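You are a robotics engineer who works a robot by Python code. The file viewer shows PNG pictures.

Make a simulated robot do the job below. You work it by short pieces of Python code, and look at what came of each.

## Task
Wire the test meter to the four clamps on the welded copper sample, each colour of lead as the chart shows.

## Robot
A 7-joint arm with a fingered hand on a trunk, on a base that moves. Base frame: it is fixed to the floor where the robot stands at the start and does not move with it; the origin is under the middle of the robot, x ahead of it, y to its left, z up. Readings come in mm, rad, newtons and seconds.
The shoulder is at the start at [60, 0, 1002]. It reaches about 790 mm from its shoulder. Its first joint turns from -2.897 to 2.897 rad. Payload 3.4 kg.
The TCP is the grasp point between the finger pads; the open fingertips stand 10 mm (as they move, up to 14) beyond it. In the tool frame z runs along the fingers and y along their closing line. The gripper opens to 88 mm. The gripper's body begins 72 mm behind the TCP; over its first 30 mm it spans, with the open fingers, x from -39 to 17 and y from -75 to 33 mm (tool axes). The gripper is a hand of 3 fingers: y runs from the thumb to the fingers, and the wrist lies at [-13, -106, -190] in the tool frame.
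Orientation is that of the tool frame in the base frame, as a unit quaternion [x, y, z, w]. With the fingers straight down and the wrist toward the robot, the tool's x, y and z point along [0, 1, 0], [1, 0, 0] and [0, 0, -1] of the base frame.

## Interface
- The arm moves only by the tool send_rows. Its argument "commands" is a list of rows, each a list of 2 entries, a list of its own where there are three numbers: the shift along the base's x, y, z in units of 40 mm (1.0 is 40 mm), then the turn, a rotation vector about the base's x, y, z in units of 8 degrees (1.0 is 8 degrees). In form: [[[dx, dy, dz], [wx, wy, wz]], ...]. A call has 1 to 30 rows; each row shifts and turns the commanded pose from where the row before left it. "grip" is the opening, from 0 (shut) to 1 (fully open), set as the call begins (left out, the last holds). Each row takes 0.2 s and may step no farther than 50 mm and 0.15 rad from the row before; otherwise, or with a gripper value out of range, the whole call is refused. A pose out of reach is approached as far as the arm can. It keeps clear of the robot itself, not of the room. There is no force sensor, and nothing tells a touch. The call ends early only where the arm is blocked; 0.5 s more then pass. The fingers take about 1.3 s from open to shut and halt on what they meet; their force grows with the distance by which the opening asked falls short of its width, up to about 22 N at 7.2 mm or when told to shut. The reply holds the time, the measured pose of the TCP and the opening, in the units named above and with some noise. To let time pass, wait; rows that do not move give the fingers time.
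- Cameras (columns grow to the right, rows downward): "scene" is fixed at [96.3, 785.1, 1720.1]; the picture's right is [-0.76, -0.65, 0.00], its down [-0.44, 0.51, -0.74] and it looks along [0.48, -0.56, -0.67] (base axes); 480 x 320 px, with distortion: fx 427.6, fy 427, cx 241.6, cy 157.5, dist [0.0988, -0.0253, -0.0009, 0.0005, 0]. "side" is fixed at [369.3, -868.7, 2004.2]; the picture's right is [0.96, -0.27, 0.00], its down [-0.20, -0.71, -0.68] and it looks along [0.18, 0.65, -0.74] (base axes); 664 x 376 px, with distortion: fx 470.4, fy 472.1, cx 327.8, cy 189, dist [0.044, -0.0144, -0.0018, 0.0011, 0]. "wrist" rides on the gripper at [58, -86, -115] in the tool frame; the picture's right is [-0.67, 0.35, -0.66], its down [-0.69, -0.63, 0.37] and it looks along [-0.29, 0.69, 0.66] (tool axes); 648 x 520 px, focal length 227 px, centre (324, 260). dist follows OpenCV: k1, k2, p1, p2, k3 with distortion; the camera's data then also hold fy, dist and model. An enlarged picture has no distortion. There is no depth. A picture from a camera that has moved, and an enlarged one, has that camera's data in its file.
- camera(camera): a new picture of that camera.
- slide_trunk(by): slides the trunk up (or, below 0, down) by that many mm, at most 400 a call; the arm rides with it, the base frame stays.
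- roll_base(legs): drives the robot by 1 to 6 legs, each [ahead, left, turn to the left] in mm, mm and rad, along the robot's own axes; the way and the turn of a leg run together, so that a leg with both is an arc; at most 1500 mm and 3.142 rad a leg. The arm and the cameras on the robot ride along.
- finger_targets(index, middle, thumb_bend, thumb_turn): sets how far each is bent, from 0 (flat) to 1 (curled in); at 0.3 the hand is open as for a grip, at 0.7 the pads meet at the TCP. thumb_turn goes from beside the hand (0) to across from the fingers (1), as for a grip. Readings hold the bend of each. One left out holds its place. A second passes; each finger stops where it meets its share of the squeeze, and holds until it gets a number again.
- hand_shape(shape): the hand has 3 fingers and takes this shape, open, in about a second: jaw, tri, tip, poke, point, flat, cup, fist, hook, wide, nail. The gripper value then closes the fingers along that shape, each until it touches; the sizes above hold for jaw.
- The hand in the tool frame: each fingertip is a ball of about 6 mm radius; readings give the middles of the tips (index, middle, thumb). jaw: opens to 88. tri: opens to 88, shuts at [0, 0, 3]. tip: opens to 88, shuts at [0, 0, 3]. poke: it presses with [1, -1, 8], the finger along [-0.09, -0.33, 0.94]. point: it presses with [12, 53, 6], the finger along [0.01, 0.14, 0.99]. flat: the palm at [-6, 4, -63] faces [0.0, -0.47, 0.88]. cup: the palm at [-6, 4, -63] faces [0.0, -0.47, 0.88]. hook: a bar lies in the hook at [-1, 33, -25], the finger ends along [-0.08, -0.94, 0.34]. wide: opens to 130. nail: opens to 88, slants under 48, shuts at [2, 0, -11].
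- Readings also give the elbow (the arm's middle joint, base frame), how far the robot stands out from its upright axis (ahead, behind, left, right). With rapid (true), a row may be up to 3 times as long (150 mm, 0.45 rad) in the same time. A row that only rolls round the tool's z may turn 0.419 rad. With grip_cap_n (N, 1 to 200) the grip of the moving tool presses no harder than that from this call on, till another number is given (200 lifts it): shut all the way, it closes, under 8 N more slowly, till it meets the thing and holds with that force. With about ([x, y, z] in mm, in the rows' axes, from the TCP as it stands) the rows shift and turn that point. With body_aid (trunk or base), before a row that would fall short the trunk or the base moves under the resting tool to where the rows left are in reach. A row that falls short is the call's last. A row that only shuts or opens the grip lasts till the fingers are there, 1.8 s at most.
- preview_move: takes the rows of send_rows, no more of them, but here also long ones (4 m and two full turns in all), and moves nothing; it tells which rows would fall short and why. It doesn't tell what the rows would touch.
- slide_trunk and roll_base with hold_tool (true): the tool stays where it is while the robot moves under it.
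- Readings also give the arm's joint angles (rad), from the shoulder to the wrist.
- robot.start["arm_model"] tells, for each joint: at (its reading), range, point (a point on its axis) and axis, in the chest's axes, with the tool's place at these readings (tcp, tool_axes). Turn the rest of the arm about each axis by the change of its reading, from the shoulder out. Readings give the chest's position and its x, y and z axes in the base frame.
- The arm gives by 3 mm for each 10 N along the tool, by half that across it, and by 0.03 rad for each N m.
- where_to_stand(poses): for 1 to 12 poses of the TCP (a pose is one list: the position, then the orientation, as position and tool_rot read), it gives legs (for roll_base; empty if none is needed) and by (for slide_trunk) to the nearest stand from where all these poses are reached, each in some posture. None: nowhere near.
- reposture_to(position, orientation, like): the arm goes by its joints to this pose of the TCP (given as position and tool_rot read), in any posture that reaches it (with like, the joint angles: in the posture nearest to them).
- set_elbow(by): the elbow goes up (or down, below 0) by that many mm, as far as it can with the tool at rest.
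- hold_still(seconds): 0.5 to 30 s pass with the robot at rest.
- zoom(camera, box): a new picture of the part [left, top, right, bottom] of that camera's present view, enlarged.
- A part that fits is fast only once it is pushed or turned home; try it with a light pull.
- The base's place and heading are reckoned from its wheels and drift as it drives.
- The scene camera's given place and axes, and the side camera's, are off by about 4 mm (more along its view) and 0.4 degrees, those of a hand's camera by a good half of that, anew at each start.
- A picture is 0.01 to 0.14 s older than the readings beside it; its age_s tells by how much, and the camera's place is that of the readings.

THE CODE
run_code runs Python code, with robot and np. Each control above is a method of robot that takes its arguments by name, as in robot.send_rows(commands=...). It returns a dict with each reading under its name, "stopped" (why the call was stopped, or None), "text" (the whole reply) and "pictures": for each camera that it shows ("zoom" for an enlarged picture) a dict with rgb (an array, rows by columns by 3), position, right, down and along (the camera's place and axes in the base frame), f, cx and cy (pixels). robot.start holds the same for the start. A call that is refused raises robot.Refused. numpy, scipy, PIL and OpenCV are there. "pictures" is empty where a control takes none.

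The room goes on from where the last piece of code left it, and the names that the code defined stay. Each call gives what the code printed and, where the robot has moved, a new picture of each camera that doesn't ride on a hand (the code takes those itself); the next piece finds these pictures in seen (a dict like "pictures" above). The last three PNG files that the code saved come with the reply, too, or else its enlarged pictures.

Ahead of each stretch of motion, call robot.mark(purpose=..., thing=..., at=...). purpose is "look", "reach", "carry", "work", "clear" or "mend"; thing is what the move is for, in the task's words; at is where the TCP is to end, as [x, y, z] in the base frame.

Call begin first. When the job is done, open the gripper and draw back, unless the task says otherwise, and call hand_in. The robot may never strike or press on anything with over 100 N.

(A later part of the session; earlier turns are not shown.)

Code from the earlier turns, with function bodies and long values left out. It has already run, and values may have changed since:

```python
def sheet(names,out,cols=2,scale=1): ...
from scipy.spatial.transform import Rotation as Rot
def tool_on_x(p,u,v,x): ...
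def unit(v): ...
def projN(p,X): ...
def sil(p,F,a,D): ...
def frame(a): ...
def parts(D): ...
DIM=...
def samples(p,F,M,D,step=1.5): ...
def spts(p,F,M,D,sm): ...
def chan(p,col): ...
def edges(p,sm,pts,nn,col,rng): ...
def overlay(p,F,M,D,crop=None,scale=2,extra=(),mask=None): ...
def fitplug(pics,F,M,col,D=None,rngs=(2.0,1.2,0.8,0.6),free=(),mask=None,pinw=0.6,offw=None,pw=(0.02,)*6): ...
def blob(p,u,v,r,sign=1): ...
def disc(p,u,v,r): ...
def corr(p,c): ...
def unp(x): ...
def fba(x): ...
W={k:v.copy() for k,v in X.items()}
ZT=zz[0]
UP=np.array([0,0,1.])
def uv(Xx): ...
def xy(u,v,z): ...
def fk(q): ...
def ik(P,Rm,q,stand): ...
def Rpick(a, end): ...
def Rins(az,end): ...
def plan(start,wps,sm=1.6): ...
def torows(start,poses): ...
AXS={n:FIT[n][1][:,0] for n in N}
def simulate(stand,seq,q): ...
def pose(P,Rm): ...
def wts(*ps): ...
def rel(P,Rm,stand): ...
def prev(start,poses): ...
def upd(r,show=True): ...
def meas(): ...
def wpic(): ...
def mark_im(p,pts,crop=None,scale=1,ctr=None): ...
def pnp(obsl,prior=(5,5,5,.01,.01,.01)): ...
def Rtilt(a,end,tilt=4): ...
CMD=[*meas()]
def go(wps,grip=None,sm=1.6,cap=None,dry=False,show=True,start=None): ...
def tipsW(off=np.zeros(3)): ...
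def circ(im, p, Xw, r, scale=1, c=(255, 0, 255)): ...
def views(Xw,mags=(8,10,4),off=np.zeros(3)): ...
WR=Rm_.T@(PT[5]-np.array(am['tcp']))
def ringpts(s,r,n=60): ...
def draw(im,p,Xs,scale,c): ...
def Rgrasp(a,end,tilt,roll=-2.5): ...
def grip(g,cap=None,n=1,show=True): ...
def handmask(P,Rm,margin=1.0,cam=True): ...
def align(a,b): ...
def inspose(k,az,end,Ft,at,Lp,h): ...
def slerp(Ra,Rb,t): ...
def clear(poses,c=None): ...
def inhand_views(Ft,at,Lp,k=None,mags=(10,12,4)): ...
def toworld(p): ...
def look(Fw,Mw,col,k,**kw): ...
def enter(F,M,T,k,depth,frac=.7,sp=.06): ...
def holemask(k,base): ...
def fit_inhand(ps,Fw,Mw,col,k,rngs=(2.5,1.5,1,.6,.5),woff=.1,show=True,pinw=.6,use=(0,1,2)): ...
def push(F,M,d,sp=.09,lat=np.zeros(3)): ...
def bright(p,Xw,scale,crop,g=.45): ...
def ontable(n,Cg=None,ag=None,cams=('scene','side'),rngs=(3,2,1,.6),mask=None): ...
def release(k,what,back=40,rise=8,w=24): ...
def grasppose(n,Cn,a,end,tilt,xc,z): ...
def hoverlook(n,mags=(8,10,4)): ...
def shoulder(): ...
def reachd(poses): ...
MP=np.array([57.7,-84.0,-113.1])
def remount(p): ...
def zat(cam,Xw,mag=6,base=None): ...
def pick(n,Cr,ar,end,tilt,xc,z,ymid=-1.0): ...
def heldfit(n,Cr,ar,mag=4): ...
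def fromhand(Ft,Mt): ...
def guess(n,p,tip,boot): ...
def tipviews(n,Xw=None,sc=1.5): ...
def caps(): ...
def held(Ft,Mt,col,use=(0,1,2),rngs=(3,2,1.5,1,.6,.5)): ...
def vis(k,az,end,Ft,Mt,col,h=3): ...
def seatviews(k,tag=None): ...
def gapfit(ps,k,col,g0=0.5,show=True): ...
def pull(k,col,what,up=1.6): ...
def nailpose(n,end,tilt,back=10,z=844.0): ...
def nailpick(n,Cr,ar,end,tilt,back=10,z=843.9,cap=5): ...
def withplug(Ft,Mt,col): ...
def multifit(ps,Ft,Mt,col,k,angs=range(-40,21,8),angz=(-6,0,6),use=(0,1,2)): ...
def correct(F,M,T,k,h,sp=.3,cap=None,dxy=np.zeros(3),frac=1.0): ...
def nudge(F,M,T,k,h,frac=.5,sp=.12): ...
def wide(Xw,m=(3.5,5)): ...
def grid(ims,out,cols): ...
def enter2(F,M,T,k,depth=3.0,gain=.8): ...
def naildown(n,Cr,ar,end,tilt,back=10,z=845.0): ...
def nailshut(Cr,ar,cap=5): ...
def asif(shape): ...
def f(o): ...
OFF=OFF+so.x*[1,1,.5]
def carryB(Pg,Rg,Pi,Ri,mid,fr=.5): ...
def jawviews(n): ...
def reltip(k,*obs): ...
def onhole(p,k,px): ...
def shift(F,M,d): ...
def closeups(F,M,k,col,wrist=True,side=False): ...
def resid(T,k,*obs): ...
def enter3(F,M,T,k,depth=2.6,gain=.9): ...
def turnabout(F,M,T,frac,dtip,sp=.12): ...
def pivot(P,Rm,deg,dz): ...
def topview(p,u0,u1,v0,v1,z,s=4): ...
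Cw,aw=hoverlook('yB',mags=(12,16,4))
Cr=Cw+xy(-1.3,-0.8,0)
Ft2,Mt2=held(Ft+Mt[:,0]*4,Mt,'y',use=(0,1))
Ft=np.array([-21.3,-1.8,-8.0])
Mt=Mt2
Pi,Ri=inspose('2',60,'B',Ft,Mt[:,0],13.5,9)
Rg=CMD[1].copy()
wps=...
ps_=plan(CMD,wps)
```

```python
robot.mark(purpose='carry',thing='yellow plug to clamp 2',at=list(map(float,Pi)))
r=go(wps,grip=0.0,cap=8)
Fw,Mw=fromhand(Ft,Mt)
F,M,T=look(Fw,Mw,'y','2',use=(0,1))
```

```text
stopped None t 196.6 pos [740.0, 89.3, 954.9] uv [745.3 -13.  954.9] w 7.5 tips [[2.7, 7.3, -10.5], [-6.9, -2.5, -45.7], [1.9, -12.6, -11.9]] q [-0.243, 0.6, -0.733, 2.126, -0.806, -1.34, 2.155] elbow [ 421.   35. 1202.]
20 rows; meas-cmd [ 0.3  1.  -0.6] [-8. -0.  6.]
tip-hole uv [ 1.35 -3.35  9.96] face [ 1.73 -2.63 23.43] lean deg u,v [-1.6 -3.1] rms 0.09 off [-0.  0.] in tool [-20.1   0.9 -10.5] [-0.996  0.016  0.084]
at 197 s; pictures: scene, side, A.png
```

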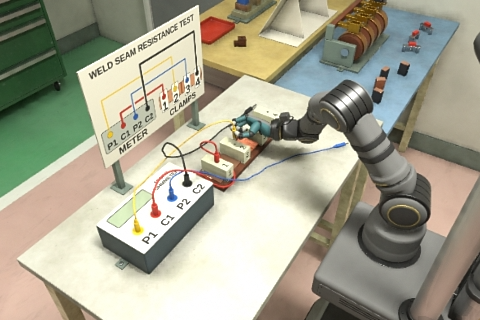

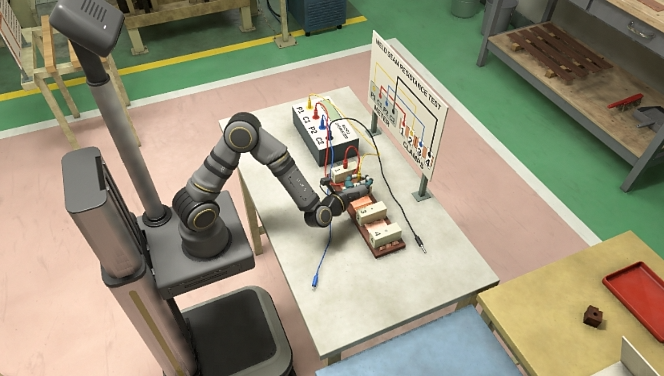

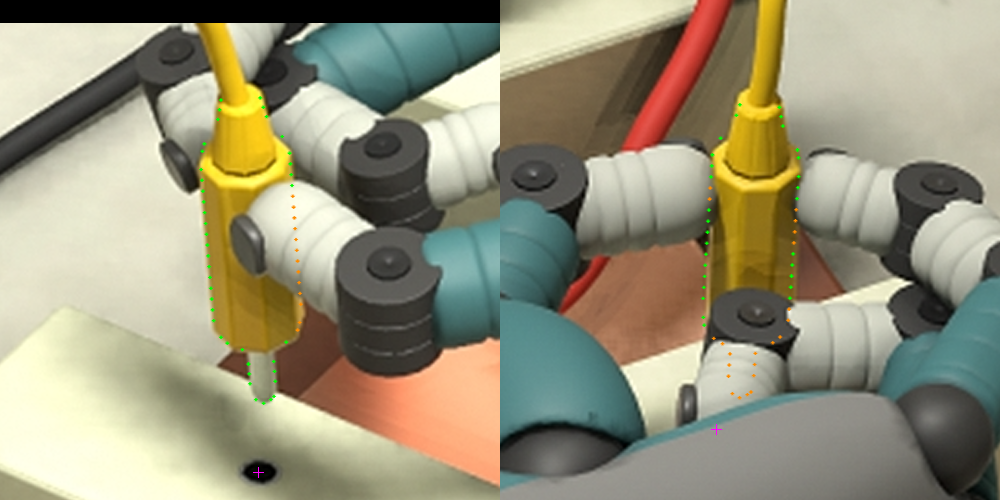

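```python
F,M=nudge(F,M,T,'2',2.6,frac=.75)
F,M,T=look(F,M,'y','2',use=(0,1))
```

```text
stopped None t 198.0 pos [737.7, 91.0, 947.0] uv [743.2 -11.  947. ] w 7.5 tips [[2.7, 7.3, -10.5], [-6.9, -2.5, -45.7], [1.9, -12.6, -11.9]] q [-0.215, 0.641, -0.695, 2.133, -0.756, -1.4, 2.142] elbow [ 430.   33. 1192.]
4 rows; meas-cmd [ 0.3  0.9 -1.8] [-7.  0.  4.]
tip-hole uv [ 0.73 -0.69  1.8 ] face [ 0.6  -0.22 15.29] lean deg u,v [ 0.5 -2. ] rms 0.07 off [ 0. -0.] in tool [-19.8   1.6 -10.6] [-0.996  0.042  0.073]
at 198 s; pictures: scene, side, A.png
```

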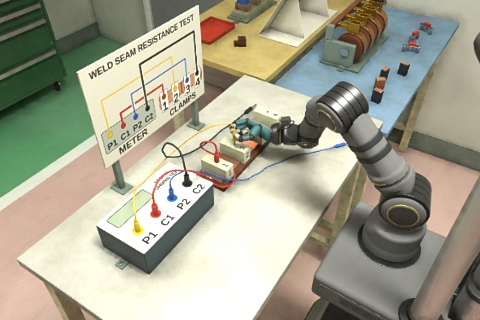

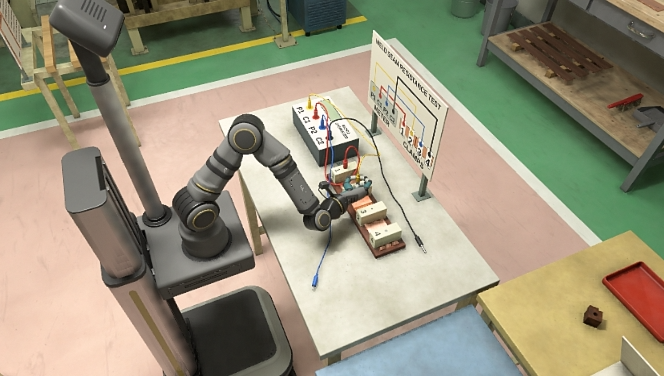

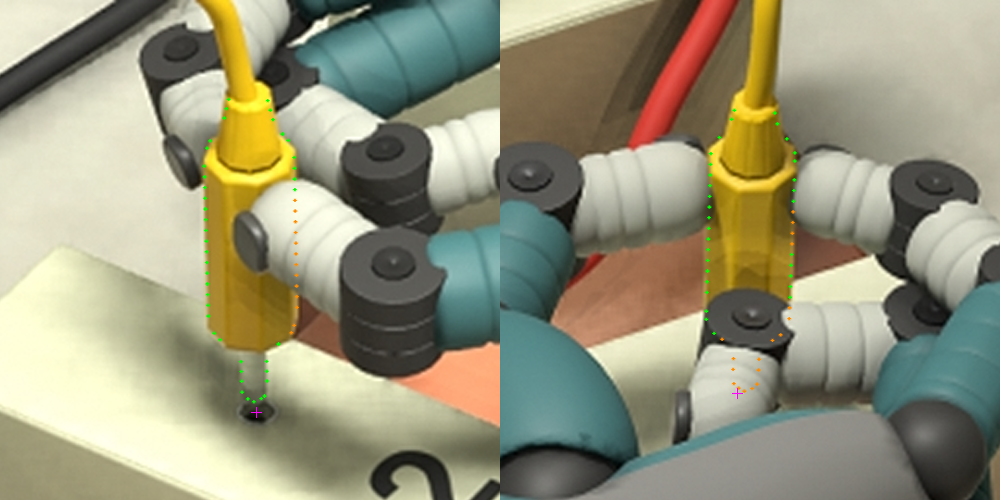

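```python
D=DIM['thin'];P,Rm=meas();mk=handmask(P+OFF,Rm)
pa=zat('scene',W['2']+UP*25,13);pb=zat('side',W['2']+UP*28,22);pw=toworld(zat('wrist',W['2']+UP*30-OFF,4))
grid([overlay(pa,F,M,D,scale=2.2,mask=mk,extra=[W['2']])[:,250:800],overlay(pb,F,M,D,scale=1.9,mask=mk,extra=[W['2']])[:,350:950],overlay(pw,F,M,D,scale=1.2,mask=mk,extra=[W['2']])],'A.png',3)
```

```text
at 198 s; pictures: A.png
```

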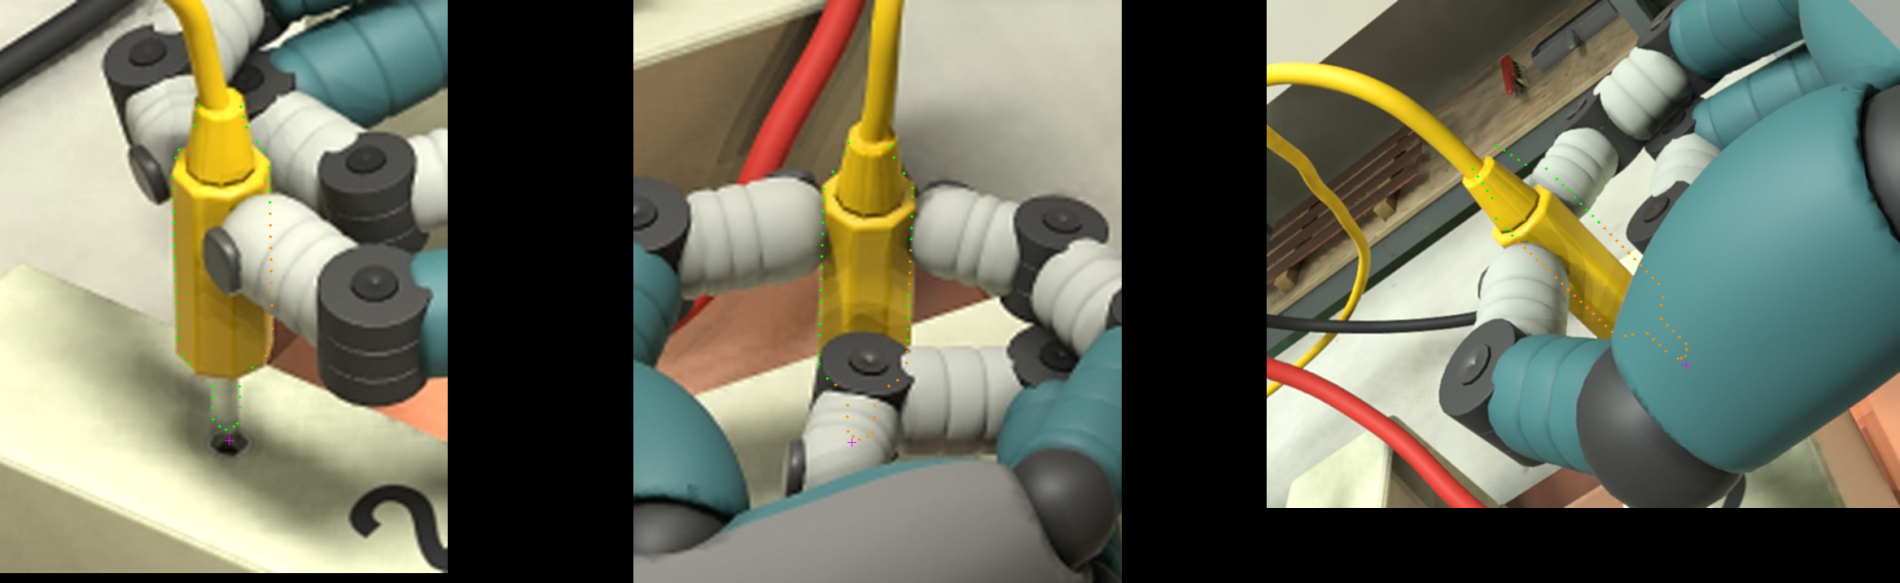

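```python
def wshift(pw,F,Ftrue):
    P,Rm=meas();p=dict(pw);p['position']=p['position']+(F-(P+OFF+Rm@Ftrue));return p
def fit3(F,M,k,col,Ftrue,n=2):
    out=[]
    for i in range(n):
        pa=zat('scene',W[k]+UP*25,13);pb=zat('side',W[k]+UP*28,20);pw=wshift(toworld(zat('wrist',W[k]+UP*30-OFF,4)),F,Ftrue)
        F,M,T=fit_inhand([pa,pb,pw],F,M,col,k,rngs=(2,1.5,1,.6,.5,.4),woff=.02)
        out.append(T)
    return F,M,np.mean(out,0)
F,M,T=fit3(F,M,'2','y',np.array([-20.5,-2.2,-9.5]),3)
```

```text
tip-hole uv [ 0.93 -0.68  1.48] face [ 0.78 -0.2  14.98] lean deg u,v [ 0.6 -2. ] rms 0.05 off [-0.4 -2.4] in tool [-20.1   1.7 -10.4] [-0.996  0.044  0.073]
tip-hole uv [ 0.93 -0.65  1.51] face [ 0.77 -0.2  15.  ] lean deg u,v [ 0.6 -1.9] rms 0.06 off [-0.4 -2.4] in tool [-20.1   1.7 -10.4] [-0.996  0.043  0.075]
tip-hole uv [ 0.92 -0.65  1.5 ] face [ 0.77 -0.2  14.99] lean deg u,v [ 0.6 -1.9] rms 0.06 off [-0.1 -2.2] in tool [-20.1   1.7 -10.4] [-0.996  0.043  0.074]
at 198 s; pictures: A.png
```

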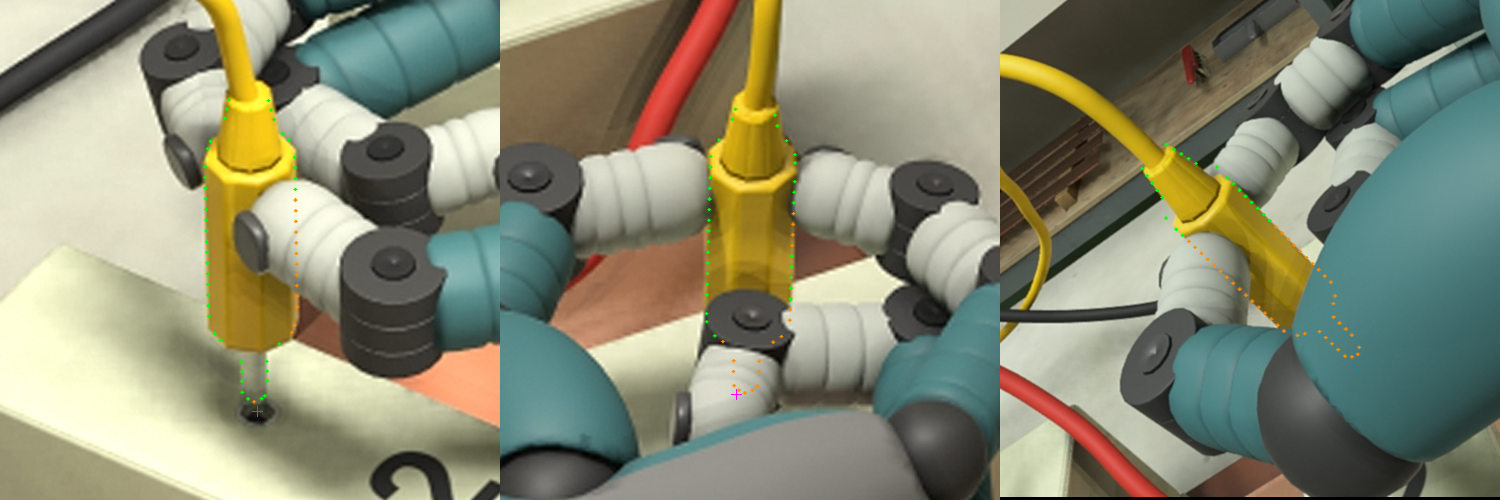

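```python
robot.mark(purpose='work',thing='push yellow plug into clamp 2',at=list(map(float,CMD[0]-UP*16)))
F,M=enter3(F,M,T,'2',depth=2.6,gain=.8)
F,M,T=fit3(F,M,'2','y',np.array([-20.5,-2.2,-9.5]),2)
```

```text
stopped None t 199.1 pos [737.4, 91.9, 944.4] uv [743.  -10.1 944.4] w 7.5 tips [[2.7, 7.3, -10.5], [-6.9, -2.5, -45.7], [1.9, -12.6, -11.9]] q [-0.209, 0.653, -0.688, 2.131, -0.749, -1.408, 2.135] elbow [ 431.   34. 1192.]
meas-cmd [ 0.8  1.4 -0.3]
tip-hole uv [ 0.11 -0.25 -2.29] face [ 0.1   0.24 11.2 ] lean deg u,v [ 0.  -2.1] rms 0.05 off [ 0.  -1.9] in tool [-21.3   1.5 -11. ] [-0.997  0.032  0.065]
tip-hole uv [ 0.14 -0.27 -2.29] face [ 0.11  0.22 11.2 ] lean deg u,v [ 0.1 -2.1] rms 0.06 off [-0.1 -2.2] in tool [-21.3   1.5 -11. ] [-0.997  0.034  0.065]
at 199 s; pictures: scene, side, A.png
```

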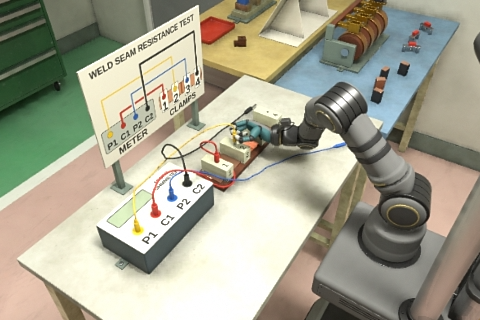

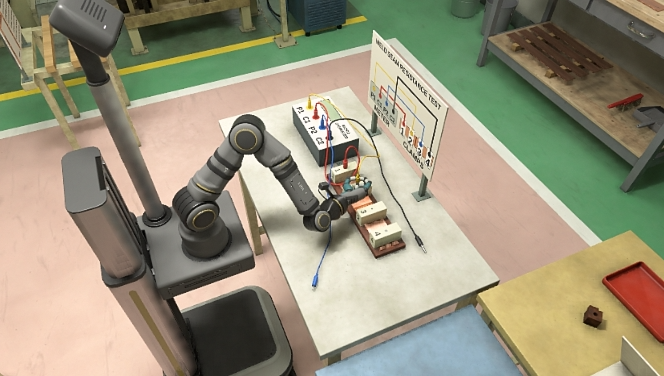

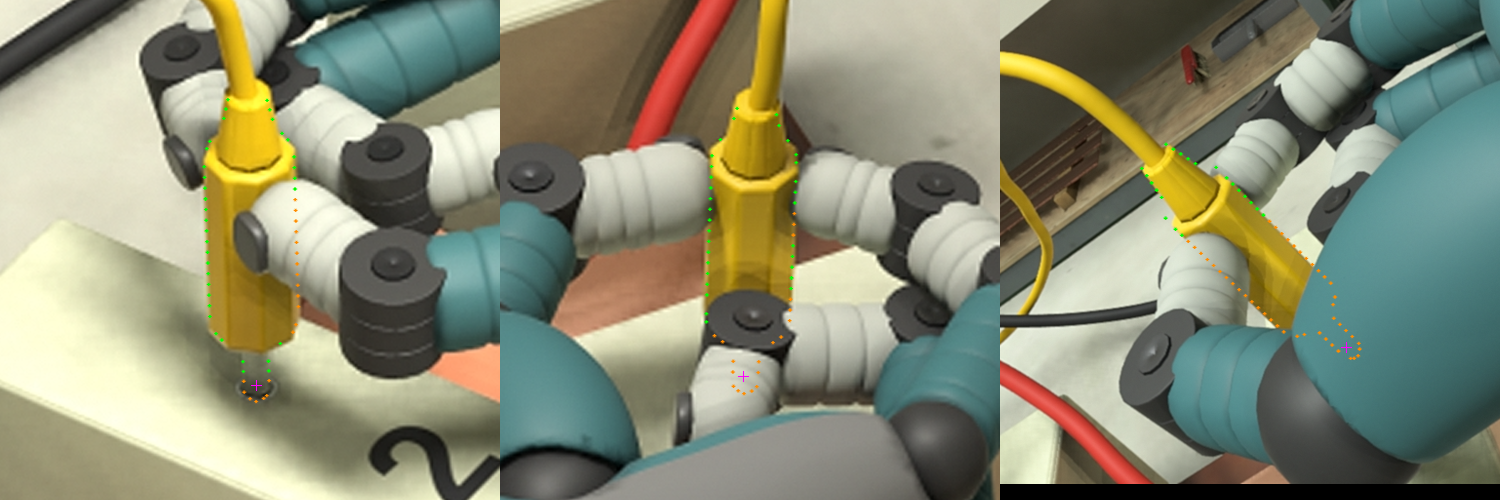

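```python
Pp=CMD[0]-UP*16.5+xy(0,-1.1,0)
robot.mark(purpose='work',thing='push yellow plug into clamp 2',at=list(map(float,Pp)))
go([(CMD[0]-UP*4+xy(0,-.8,0),CMD[1],.08),(Pp,CMD[1],.08)],grip=0.0,cap=14,sm=.7)
ps=seatviews('2');ims=gapfit(ps,'2','y');grid(ims,'A.png',2)
```

```text
stopped None t 200.5 pos [736.9, 91.2, 932.0] uv [742.4 -10.7 932. ] w 6.5 tips [[3.6, 7.5, -11.0], [-6.6, -2.2, -49.8], [3.4, -12.1, -12.2]] q [-0.208, 0.712, -0.686, 2.119, -0.716, -1.45, 2.124] elbow [ 442.   36. 1181.]
6 rows; meas-cmd [0.2 1.8 3.8] [-7. -7.  5.]
2 shoulder [-0.07 -0.36  0.79] lean [1.2 1. ] rms 0.08
at 200 s; pictures: scene, side, A.png
```

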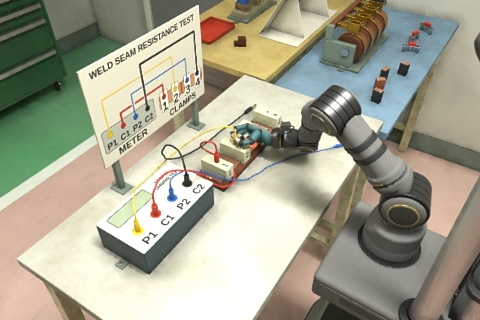

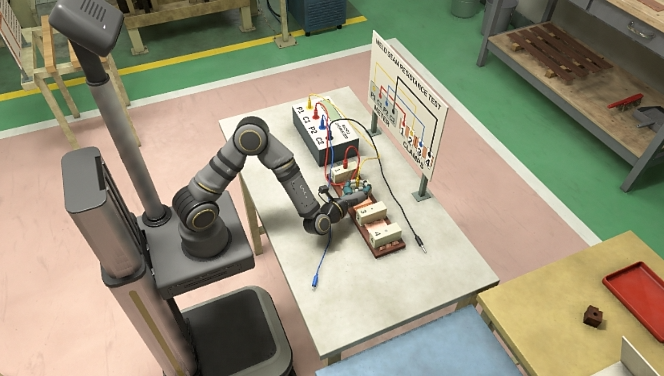

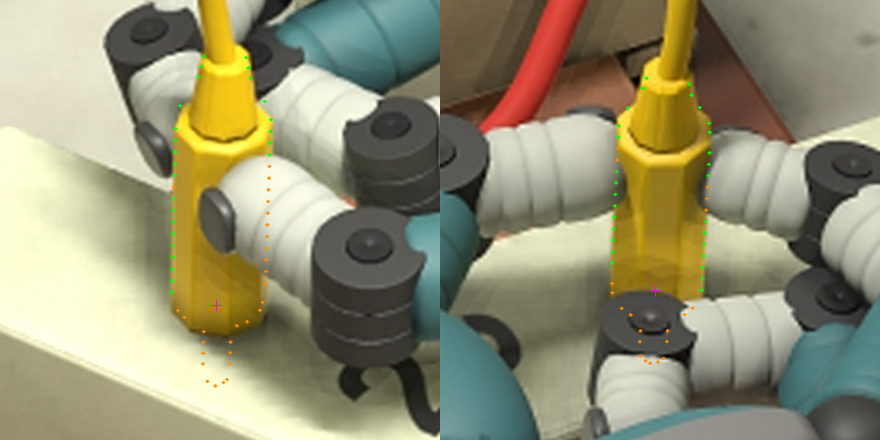

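```python
def shoulderfit(k,col,g0=0.0,show=True):
    D=DIM['thick' if col in 'rk' else 'thin'];P,Rm=meas();mk0=handmask(P+OFF,Rm,margin=1.0)
    pa=zat('scene',W[k]+UP*18,16);pb=zat('side',W[k]+UP*20,22)
    for p in (pa,pb):
        ppm=p['f']/((W[k]-p['position'])@p['along']);p['cx']+=.08*ppm;p['cy']+=.08*ppm
    best=None
    for roll in range(0,45,9):
        M=np.array(frame(-UP)).T@Rot.from_euler('x',np.radians(roll)).as_matrix()
        F,M,D2,rms,pq,_=fitplug([pa,pb],W[k]+UP*g0,M,col,rngs=(1.5,1,.6,.4),mask=mk0,pinw=0,pw=(1,1,.02,.02,.3,.3))
        if best is None or rms<best[0]: best=(rms,F,M,pq)
    rms,F,M,pq=best;print(k,'shoulder',uv(F-W[k]).round(2),'lean',np.degrees(uv(M[:,0])[:2]).round(1),'rms %.2f'%rms)
    ims=[overlay(p,F,M,D,scale=14/(p['f']/((F-p['position'])@p['along'])),crop=380,mask=mk0,extra=[W[k]]) for p in pq]
    if show: grid(ims,'A.png',2)
    return F,M,pq
F,M,pq0=shoulderfit('2','y')
```

```text
2 shoulder [-0.09 -0.23 -0.36] lean [1.1 1. ] rms 0.07
at 200 s; pictures: A.png
```

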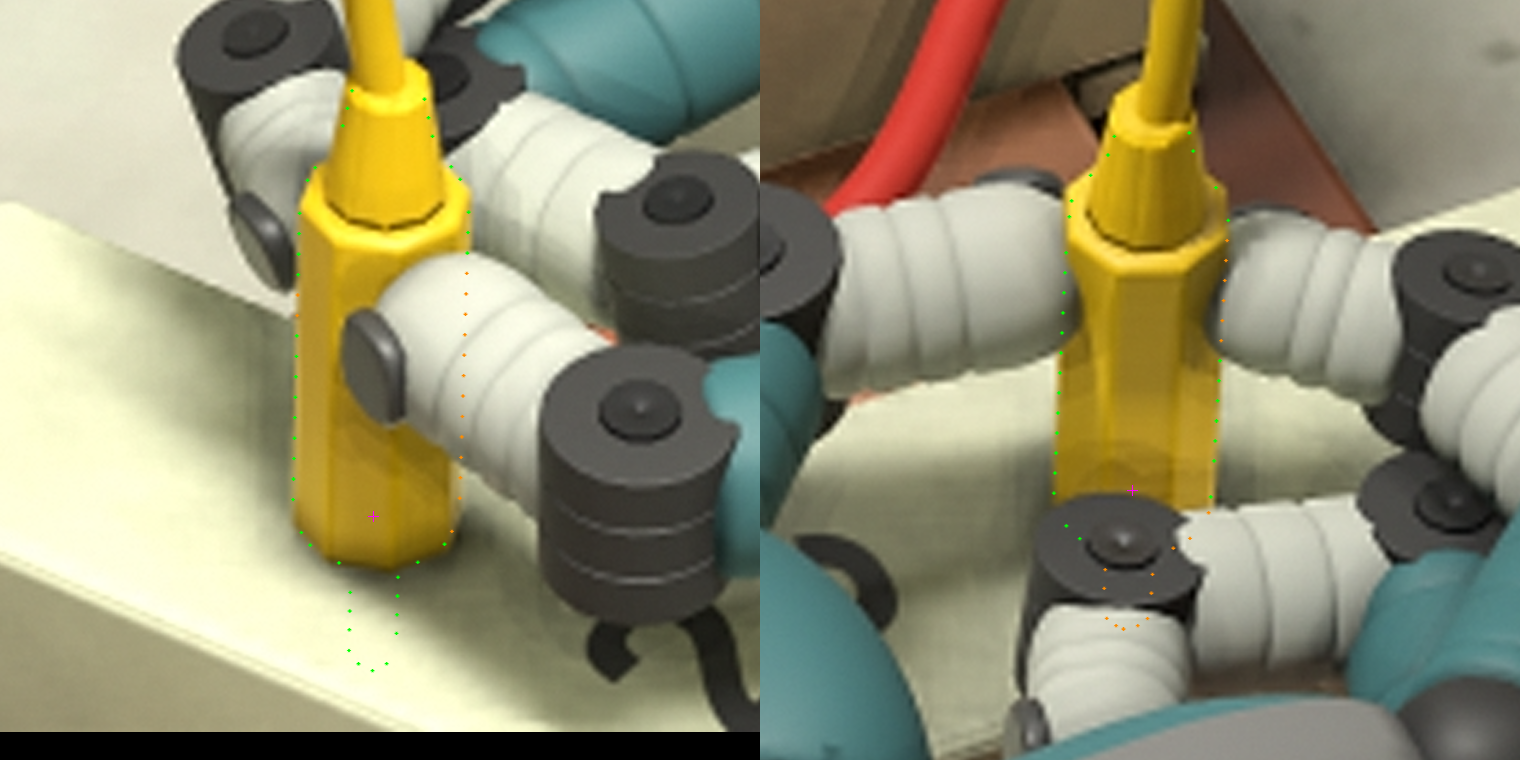

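```python
_=pull('2','y','yellow plug in clamp 2',up=2.0)
F,M,pq1=shoulderfit('2','y')
```

```text
stopped None t 201.6 pos [736.2, 90.6, 931.7] uv [741.7 -11.2 931.7] w 6.2 tips [[2.8, 7.0, -9.4], [-6.7, -2.4, -50.8], [2.0, -12.6, -12.0]] q [-0.211, 0.698, -0.689, 2.126, -0.723, -1.44, 2.128] elbow [ 441.   36. 1183.]
3 rows; meas-cmd [-0.5  1.2 -2.3] [-4.  2.  4.]
2 shoulder [-0.14 -0.25 -0.55] lean [ 0.9 -0.2] rms 0.09
2 shoulder [-0.12 -0.16 -0.46] lean [ 1.2 -0.7] rms 0.06
at 202 s; pictures: scene, side, A.png
```

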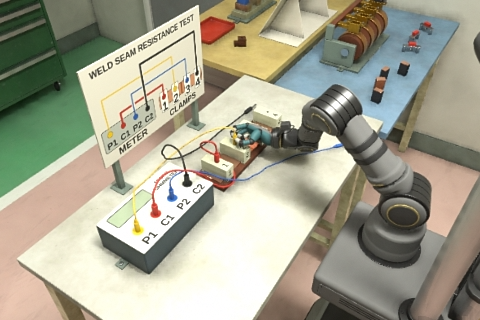

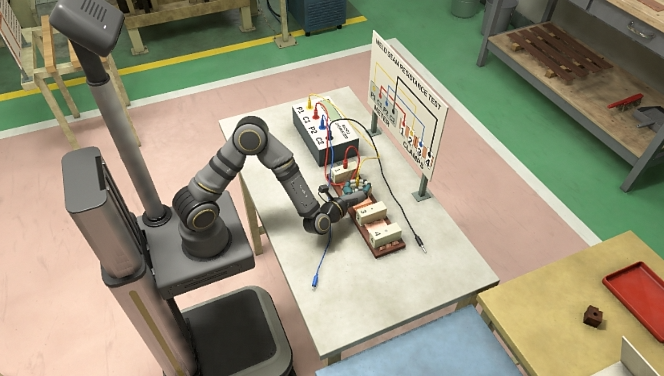

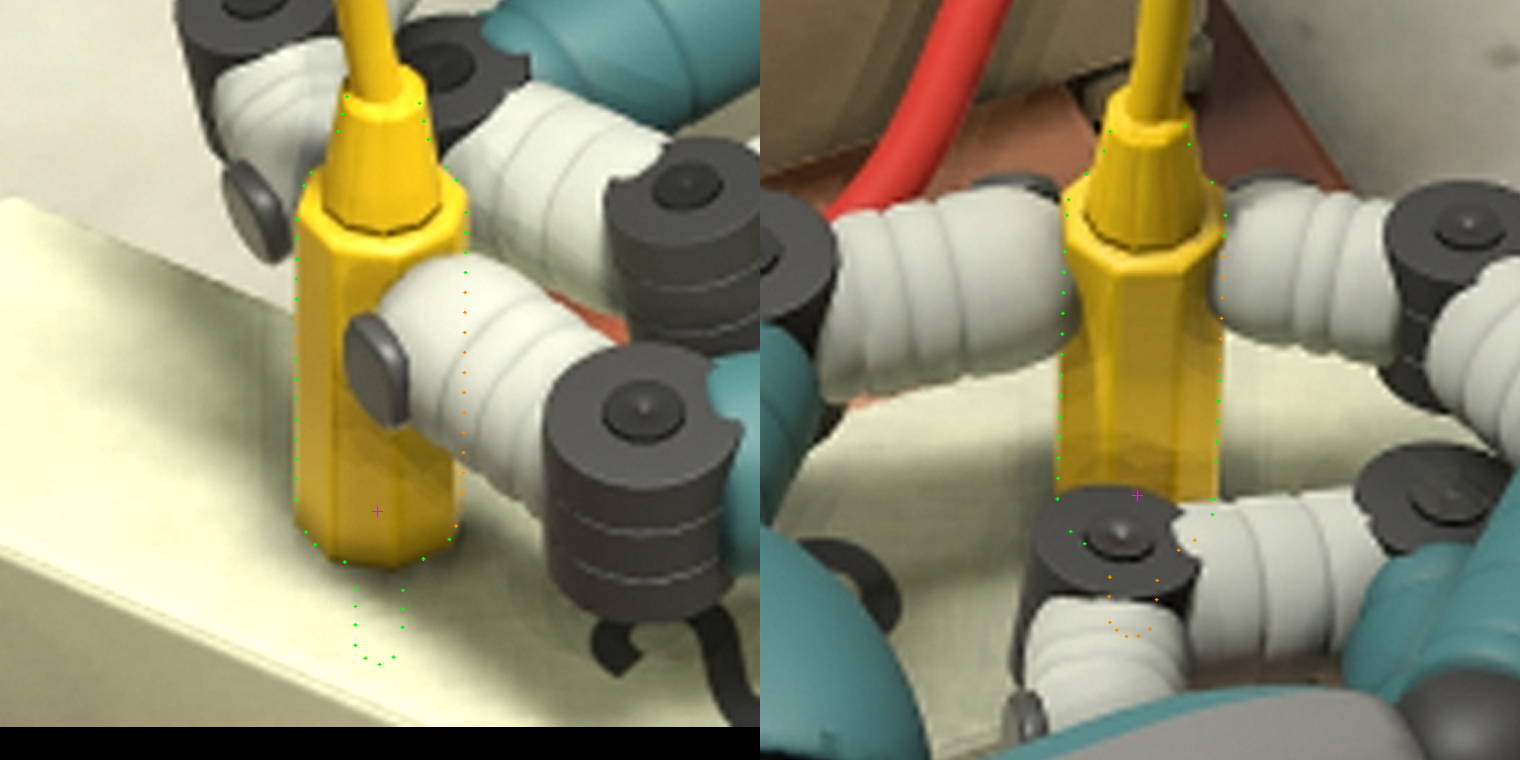

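```python
Cn,M,ims=ontable('bB',rngs=(6,4,3,2,1,.6))
W['bB']=Cn;AXS['bB']=unit(M[:,0]*[1,1,0])
p1=robot.zoom(camera='side',box=[250,120,480,310])['pictures']['zoom']
grid(ims+[p1['rgb']],'A.png',3)
Pg,Rg=nailpose('bB','B',11,z=845)
print(uv(Pg+OFF).round(1),uv(Rg[:,0]).round(2),uv(Rg[:,1]).round(2),uv(Rg[:,2]).round(2),uv(Pg+OFF+Rg@WR).round(0),reachd([(Pg,Rg),(Pg+UP*25,Rg)]))
```

```text
bB centre [ 492.2 -255.3  857.7] moved [-0.1  0.5  0.1] axis [-0.583 -0.813 -0.004] e1 [-0.02  0.01  1.  ] rms 0.09
[ 493.2 -254.5  846. ] [ 0.57  0.8  -0.19] [ 0.82 -0.58  0.03] [-0.09 -0.17 -0.98] [ 417. -171. 1032.] [253. 257.]
at 202 s; pictures: A.png
```

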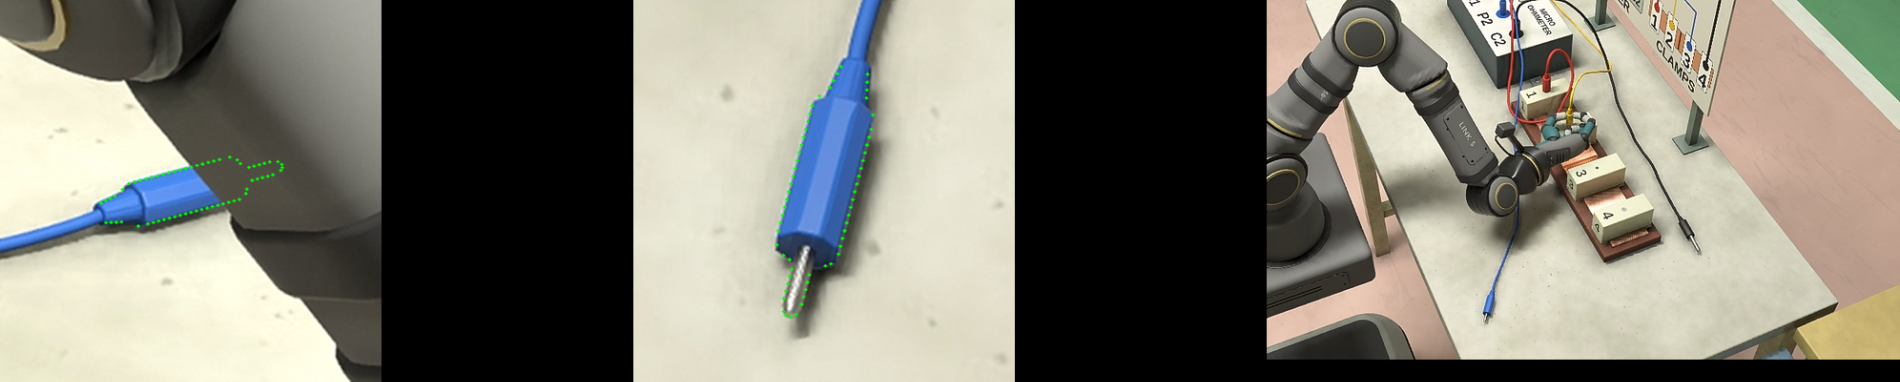

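```python
R0=CMD[1].copy();P0=CMD[0].copy()
Pr=P0-unit(R0[:,2]*[1,1,0])*32+UP*12
wps=[(Pr,R0,.4),(xy(640,-160,965)-OFF,slerp(R0,Rg,.5),1),(Pg+xy(12,6,55),slerp(R0,Rg,.96),1),(Pg+UP*25,Rg,.5)]
ps_=plan(CMD,wps);print(len(ps_),reachd(ps_));print(clear(ps_))
for P,Rm in ps_: print(uv(P+OFF).round(0),'z',uv(Rm[:,2]).round(2),'wrist',uv(P+OFF+Rm@WR).round(0),'cam',uv(P+OFF+Rm@MP).round(0))
go(wps,dry=True)
```

```text
18 [339. 338. 335. 332. 330. 330. 333. 336. 340. 338. 329. 318. 306. 294.
 280. 268. 259. 257.]
{'table': 22, '2': 11, '3': [9, 8, 16, 22, 29, 35, 44, 52, 62, 73, 87, 107, 128, 150, 169, 182, 186, 187]}
[735. -19. 936.] z [ 0.5   0.86 -0.09] wrist [ 548. -131.  943.] cam [ 610.  -71. 1006.]
[729. -31. 941.] z [ 0.5   0.86 -0.09] wrist [ 542. -143.  948.] cam [ 603.  -82. 1010.]
[720. -45. 946.] z [ 0.5   0.86 -0.12] wrist [ 533. -157.  959.] cam [ 595.  -95. 1019.]
[708. -62. 950.] z [ 0.49  0.84 -0.23] wrist [ 522. -171.  982.] cam [ 588. -104. 1033.]
[696. -80. 952.] z [ 0.48  0.81 -0.35] wrist [ 512. -183. 1009.] cam [ 581. -112. 1048.]
[683. -98. 955.] z [ 0.45  0.76 -0.47] wrist [ 504. -192. 1035.] cam [ 575. -118. 1061.]
[ 671. -116.  958.] z [ 0.42  0.7  -0.57] wrist [ 497. -199. 1059.] cam [ 570. -123. 1072.]
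[ 658. -134.  961.] z [ 0.39  0.63 -0.67] wrist [ 491. -204. 1082.] cam [ 566. -128. 1081.]
[ 646. -151.  963.] z [ 0.34  0.55 -0.76] wrist [ 487. -206. 1102.] cam [ 561. -131. 1088.]
[ 628. -168.  959.] z [ 0.29  0.46 -0.84] wrist [ 479. -206. 1113.] cam [ 552. -133. 1087.]
[ 606. -182.  949.] z [ 0.23  0.37 -0.9 ] wrist [ 467. -202. 1115.] cam [ 539. -134. 1077.]
[ 584. -197.  938.] z [ 0.18  0.26 -0.95] wrist [ 456. -197. 1115.] cam [ 526. -134. 1064.]
[ 562. -211.  928.] z [ 0.11  0.16 -0.98] wrist [ 446. -192. 1111.] cam [ 512. -135. 1050.]
[ 540. -226.  917.] z [ 0.05  0.05 -1.  ] wrist [ 436. -186. 1105.] cam [ 498. -137. 1033.]
[ 518. -240.  907.] z [-0.02 -0.05 -1.  ] wrist [ 427. -179. 1095.] cam [ 484. -139. 1015.]
[ 502. -250.  892.] z [-0.06 -0.13 -0.99] wrist [ 421. -175. 1079.] cam [ 474. -140.  994.]
[ 495. -253.  876.] z [-0.08 -0.16 -0.98] wrist [ 418. -172. 1063.] cam [ 469. -141.  975.]
[ 493. -255.  871.] z [-0.09 -0.17 -0.98] wrist [ 417. -171. 1057.] cam [ 468. -141.  969.]
18 rows; every row is in reach
fingertips at the last pose, as now bent (base frame): [[536.0, -177.0, 879.0], [526.0, -175.0, 920.0], [518.0, -169.0, 881.0]]
at 202 s; pictures: scene, side
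```

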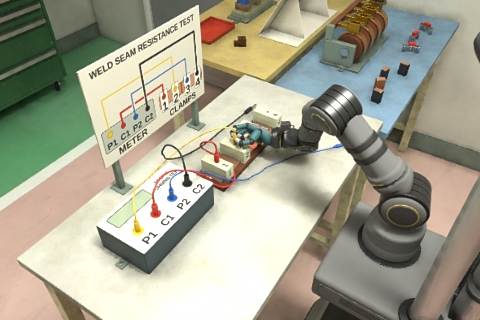

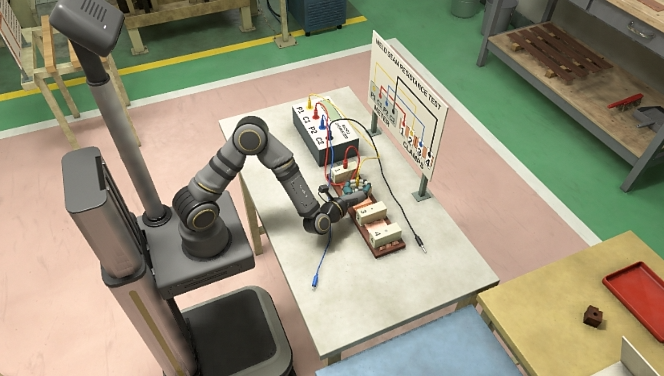

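```python
_=release('2','yellow plug in clamp 2',back=32,rise=12,w=23)
robot.mark(purpose='reach',thing='blue plug (clamp end)',at=list(map(float,Pg)))
r=go(wps)
if r is not None:
    Cn,M,ims=ontable('bB')
    Cr,ar=hoverlook('bB')
```

```text
width 22.8
stopped None t 207.2 pos [527.1, -177.0, 869.7] uv [ 497.8 -247.6  869.7] w 23.0 tips [[1.0, 18.2, -9.9], [-7.4, -3.0, -39.6], [1.6, -18.1, -10.9]] q [-0.922, 0.358, -1.801, 2.48, -1.648, -0.283, 1.552] elbow [ 326.   61. 1247.]
18 rows; meas-cmd [-0.5  3.6 -0.8] [ 1.  4. -2.]
bB centre [ 492.1 -255.3  857.4] moved [-0.1  0.1 -0.3] axis [-0.581 -0.814  0.007] e1 [ 0.02 -0.01  1.  ] rms 0.09
bB wrist sees shift [0.1 0.3 0. ] axis [-0.572 -0.82  -0.   ] rms 0.06
at 207 s; pictures: scene, side, A.png
```

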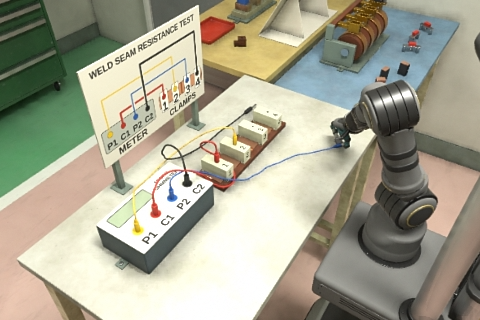

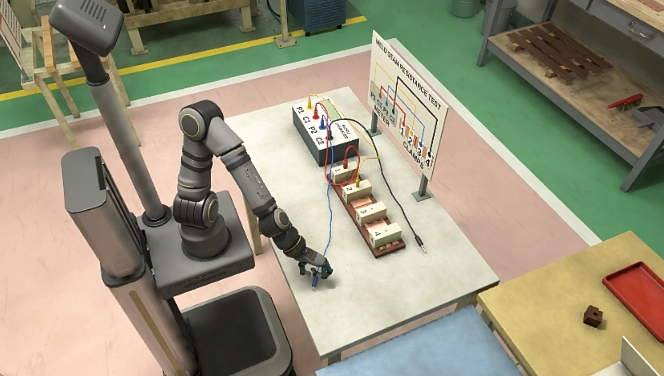

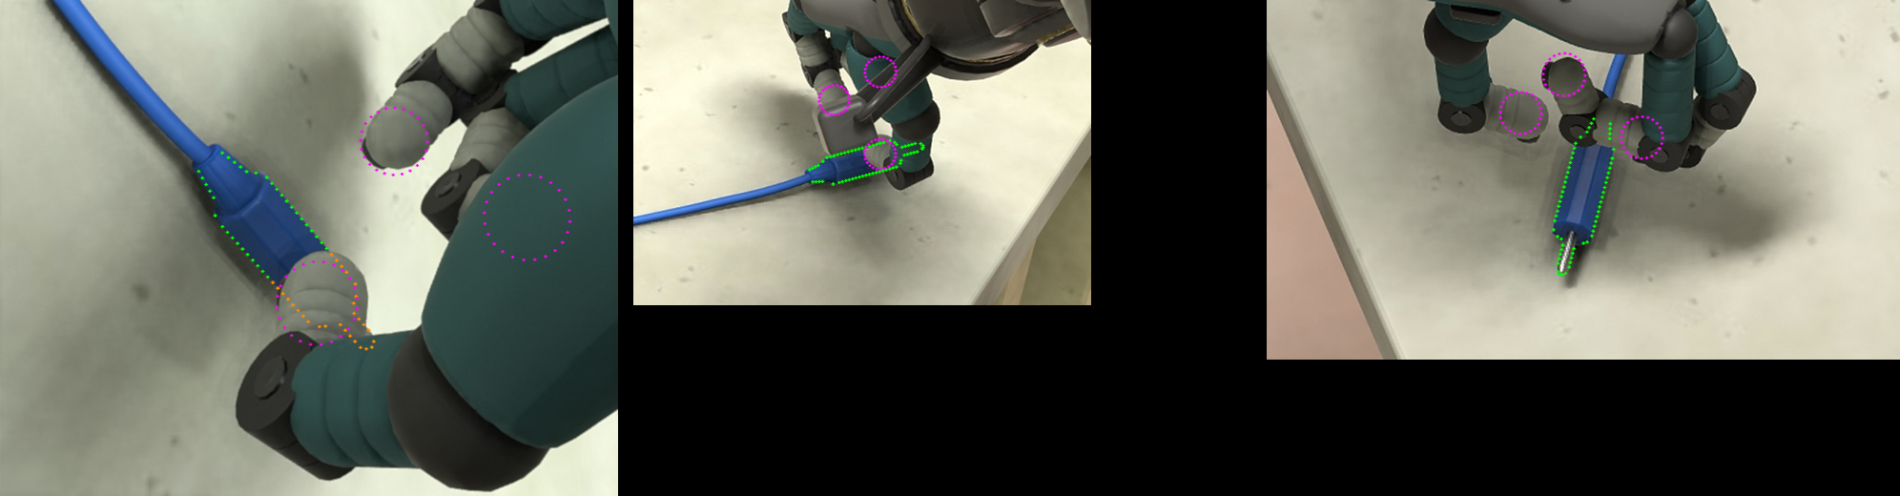

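```python
Cr=Cr-Rg[:,1]*[1,1,0]*0.7; ar=unit(ar+AXS['bB'])
naildown('bB',Cr,ar,'B',11,back=9.5,z=844.5)
Cw,aw=hoverlook('bB',mags=(12,16,4))
P,Rm=meas();print('plug centre in tool',(Rm.T@(Cw-P)).round(1),(Rm.T@(W['bB']-OFF-P)).round(1))
```

```text
stopped None t 208.6 pos [527.4, -181.5, 844.9] uv [ 497.5 -252.1  844.9] w 24.3 tips [[1.9, 18.1, -10.5], [-7.4, -3.0, -39.6], [1.9, -18.3, -12.2]] q [-0.653, 0.283, -1.518, 2.477, -1.33, -0.229, 1.197] elbow [ 329.   35. 1250.]
4 rows; meas-cmd [-1.1  0.3 -0.4] [ 1. -0.  0.]
tip heights [ 3.5 33.5  4.6]
bB wrist sees shift [-0.5  3.2  0.2] axis [-0.556 -0.831 -0.008] rms 0.04
plug centre in tool [ -0.4  -2.6 -12.6] [ -2.7  -0.3 -12. ]
at 209 s; pictures: scene, side, A.png
```

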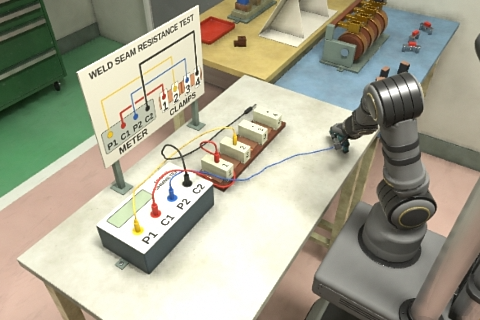

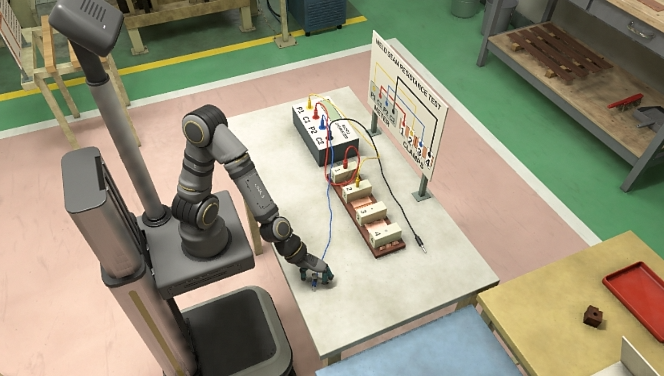

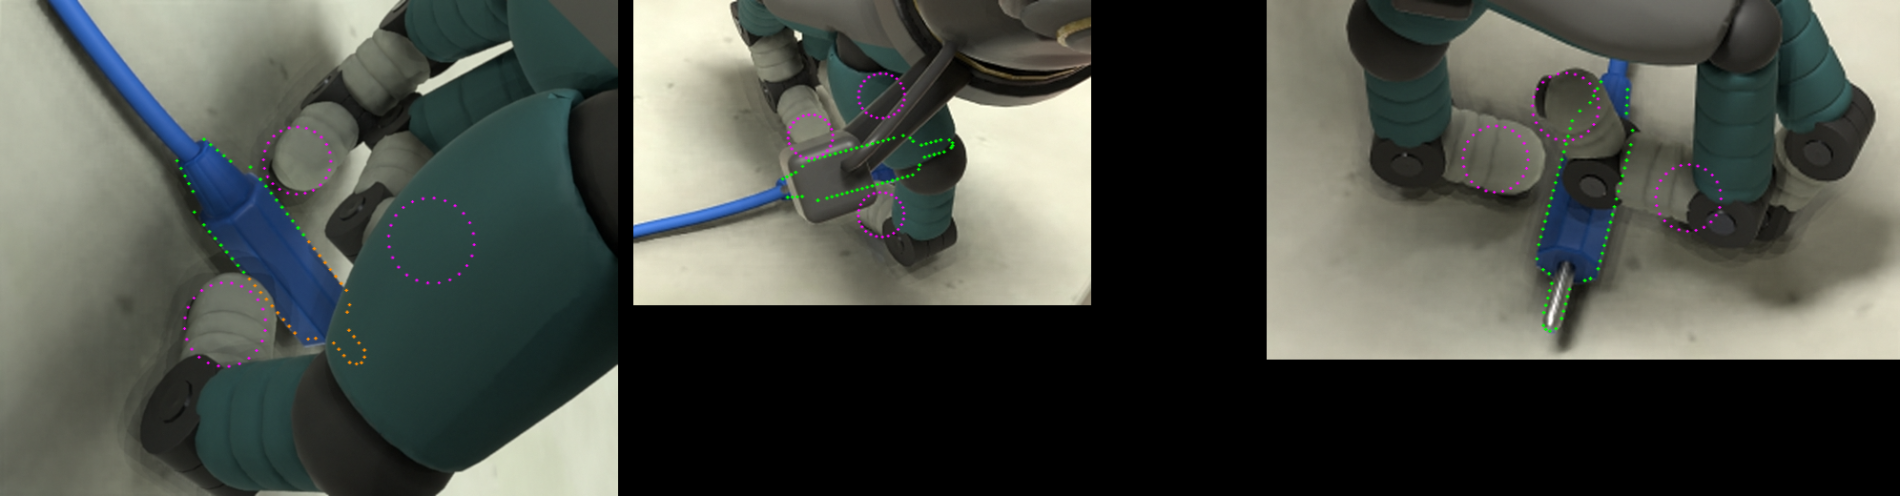

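```python
Rg=CMD[1].copy()
d=-ar*2.2-unit(Rg[:,1]*[1,1,0])*1.4
go([(CMD[0]+d-UP*1.0,Rg,.1)],sm=.6)
print('tip heights',(tipsW(OFF)[:,2]-ZT).round(1))
Cw,aw=hoverlook('bB',mags=(12,16,4))
P,Rm=meas();print('plug centre in tool',(Rm.T@(Cw-P)).round(1),(Rm.T@(W['bB']-OFF-P)).round(1))
```

```text
stopped None t 209.7 pos [526.6, -179.4, 845.1] uv [ 497.  -249.9  845.1] w 23.0 tips [[1.9, 17.0, -11.0], [-7.4, -3.0, -39.6], [1.6, -18.0, -11.5]] q [-0.681, 0.29, -1.538, 2.482, -1.311, -0.223, 1.187] elbow [ 331.   36. 1252.]
2 rows; meas-cmd [-1.6 -0.2  0.8] [-8. -1. -1.]
tip heights [ 4.3 33.7  4. ]
bB wrist sees shift [-1.1  4.2  0.1] axis [-0.556 -0.831 -0.007] rms 0.06
plug centre in tool [ -1.4  -1.9 -12.2] [ -4.2   1.4 -11.4]
at 210 s; pictures: scene, side, A.png
```

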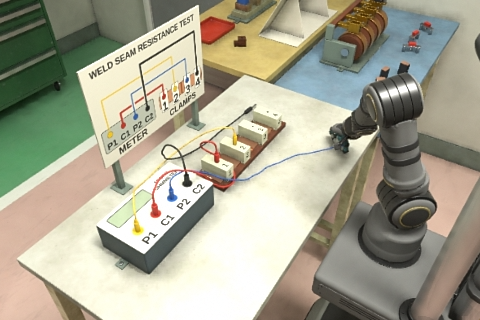

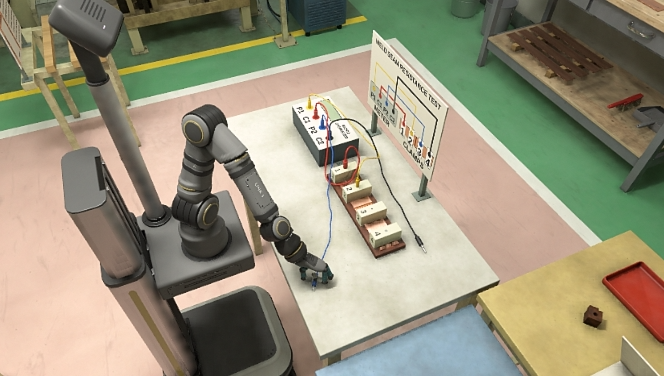

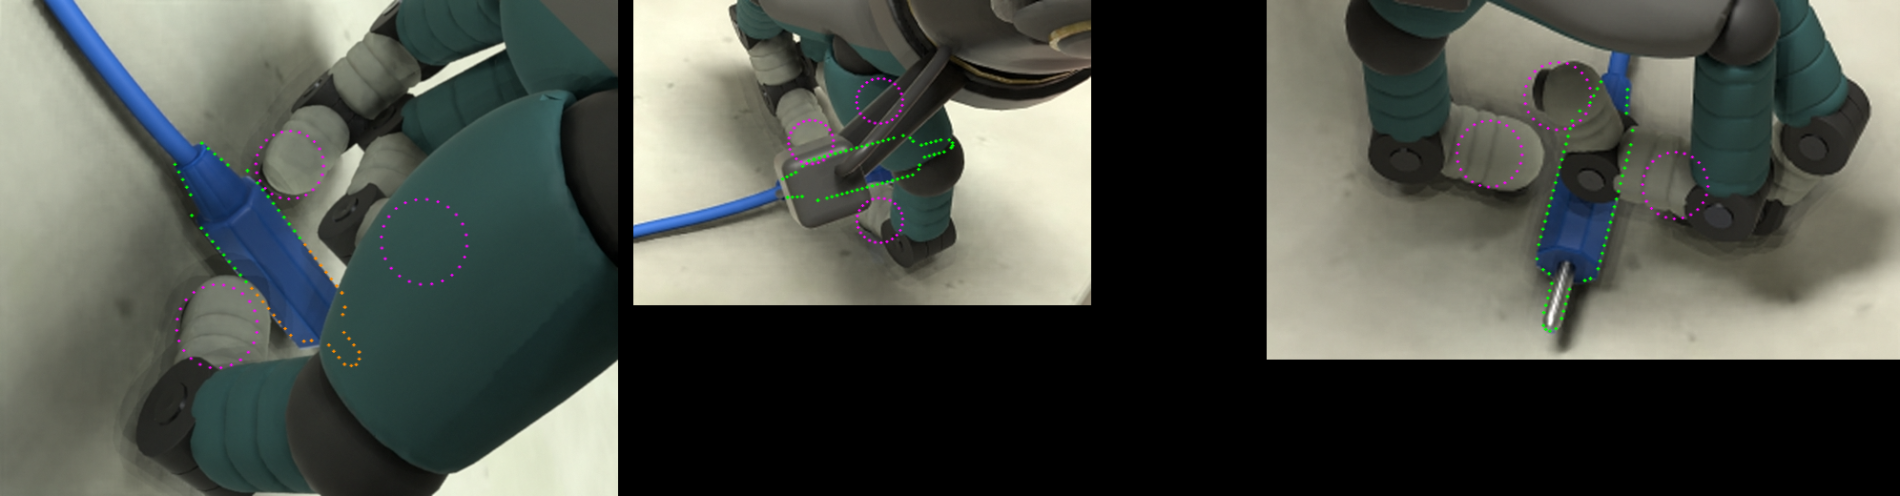

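```python
P,Rm=meas()
Cr=P+Rm@np.array([-2.5,-1,-10.6])
Ft,Mt=nailshut(Cr,ar)
robot.mark(purpose='carry',thing='blue plug to clamp 3',at=list(map(float,W['3']-OFF+UP*35)))
go([(CMD[0]+UP*26,CMD[1],.18)],sm=.8)
Ft,Mt=held(Ft,Mt,'b')
```

```text
stopped None t 210.5 pos [527.8, -178.2, 846.1] uv [ 498.4 -248.9  846.1] w 12.8 tips [[2.6, 9.8, -10.9], [-7.4, -3.0, -39.6], [1.7, -12.3, -12.0]] q [-0.681, 0.286, -1.536, 2.482, -1.316, -0.22, 1.19] elbow [ 331.   36. 1252.]
[0.74, 0.93, 0.5, 1.0] tip heights [ 4.8 34.7  5.7]
stopped None t 212.2 pos [527.0, -178.1, 870.4] uv [ 497.6 -248.7  870.4] w 7.8 tips [[2.0, 8.2, -10.6], [-7.5, -1.9, -46.0], [1.7, -12.3, -12.0]] q [-0.927, 0.353, -1.805, 2.475, -1.691, -0.283, 1.585] elbow [ 326.   61. 1247.]
5 rows; meas-cmd [-1.2  1.1  0.1] [-4.  4. -0.]
in hand [-19.8  -1.4  -7.3] [-0.985 -0.007  0.172] rms 0.06 [[0.3, 0.4], [0.7, 0.0], [0.0, 0.0]]
at 212 s; pictures: scene, side, A.png
```

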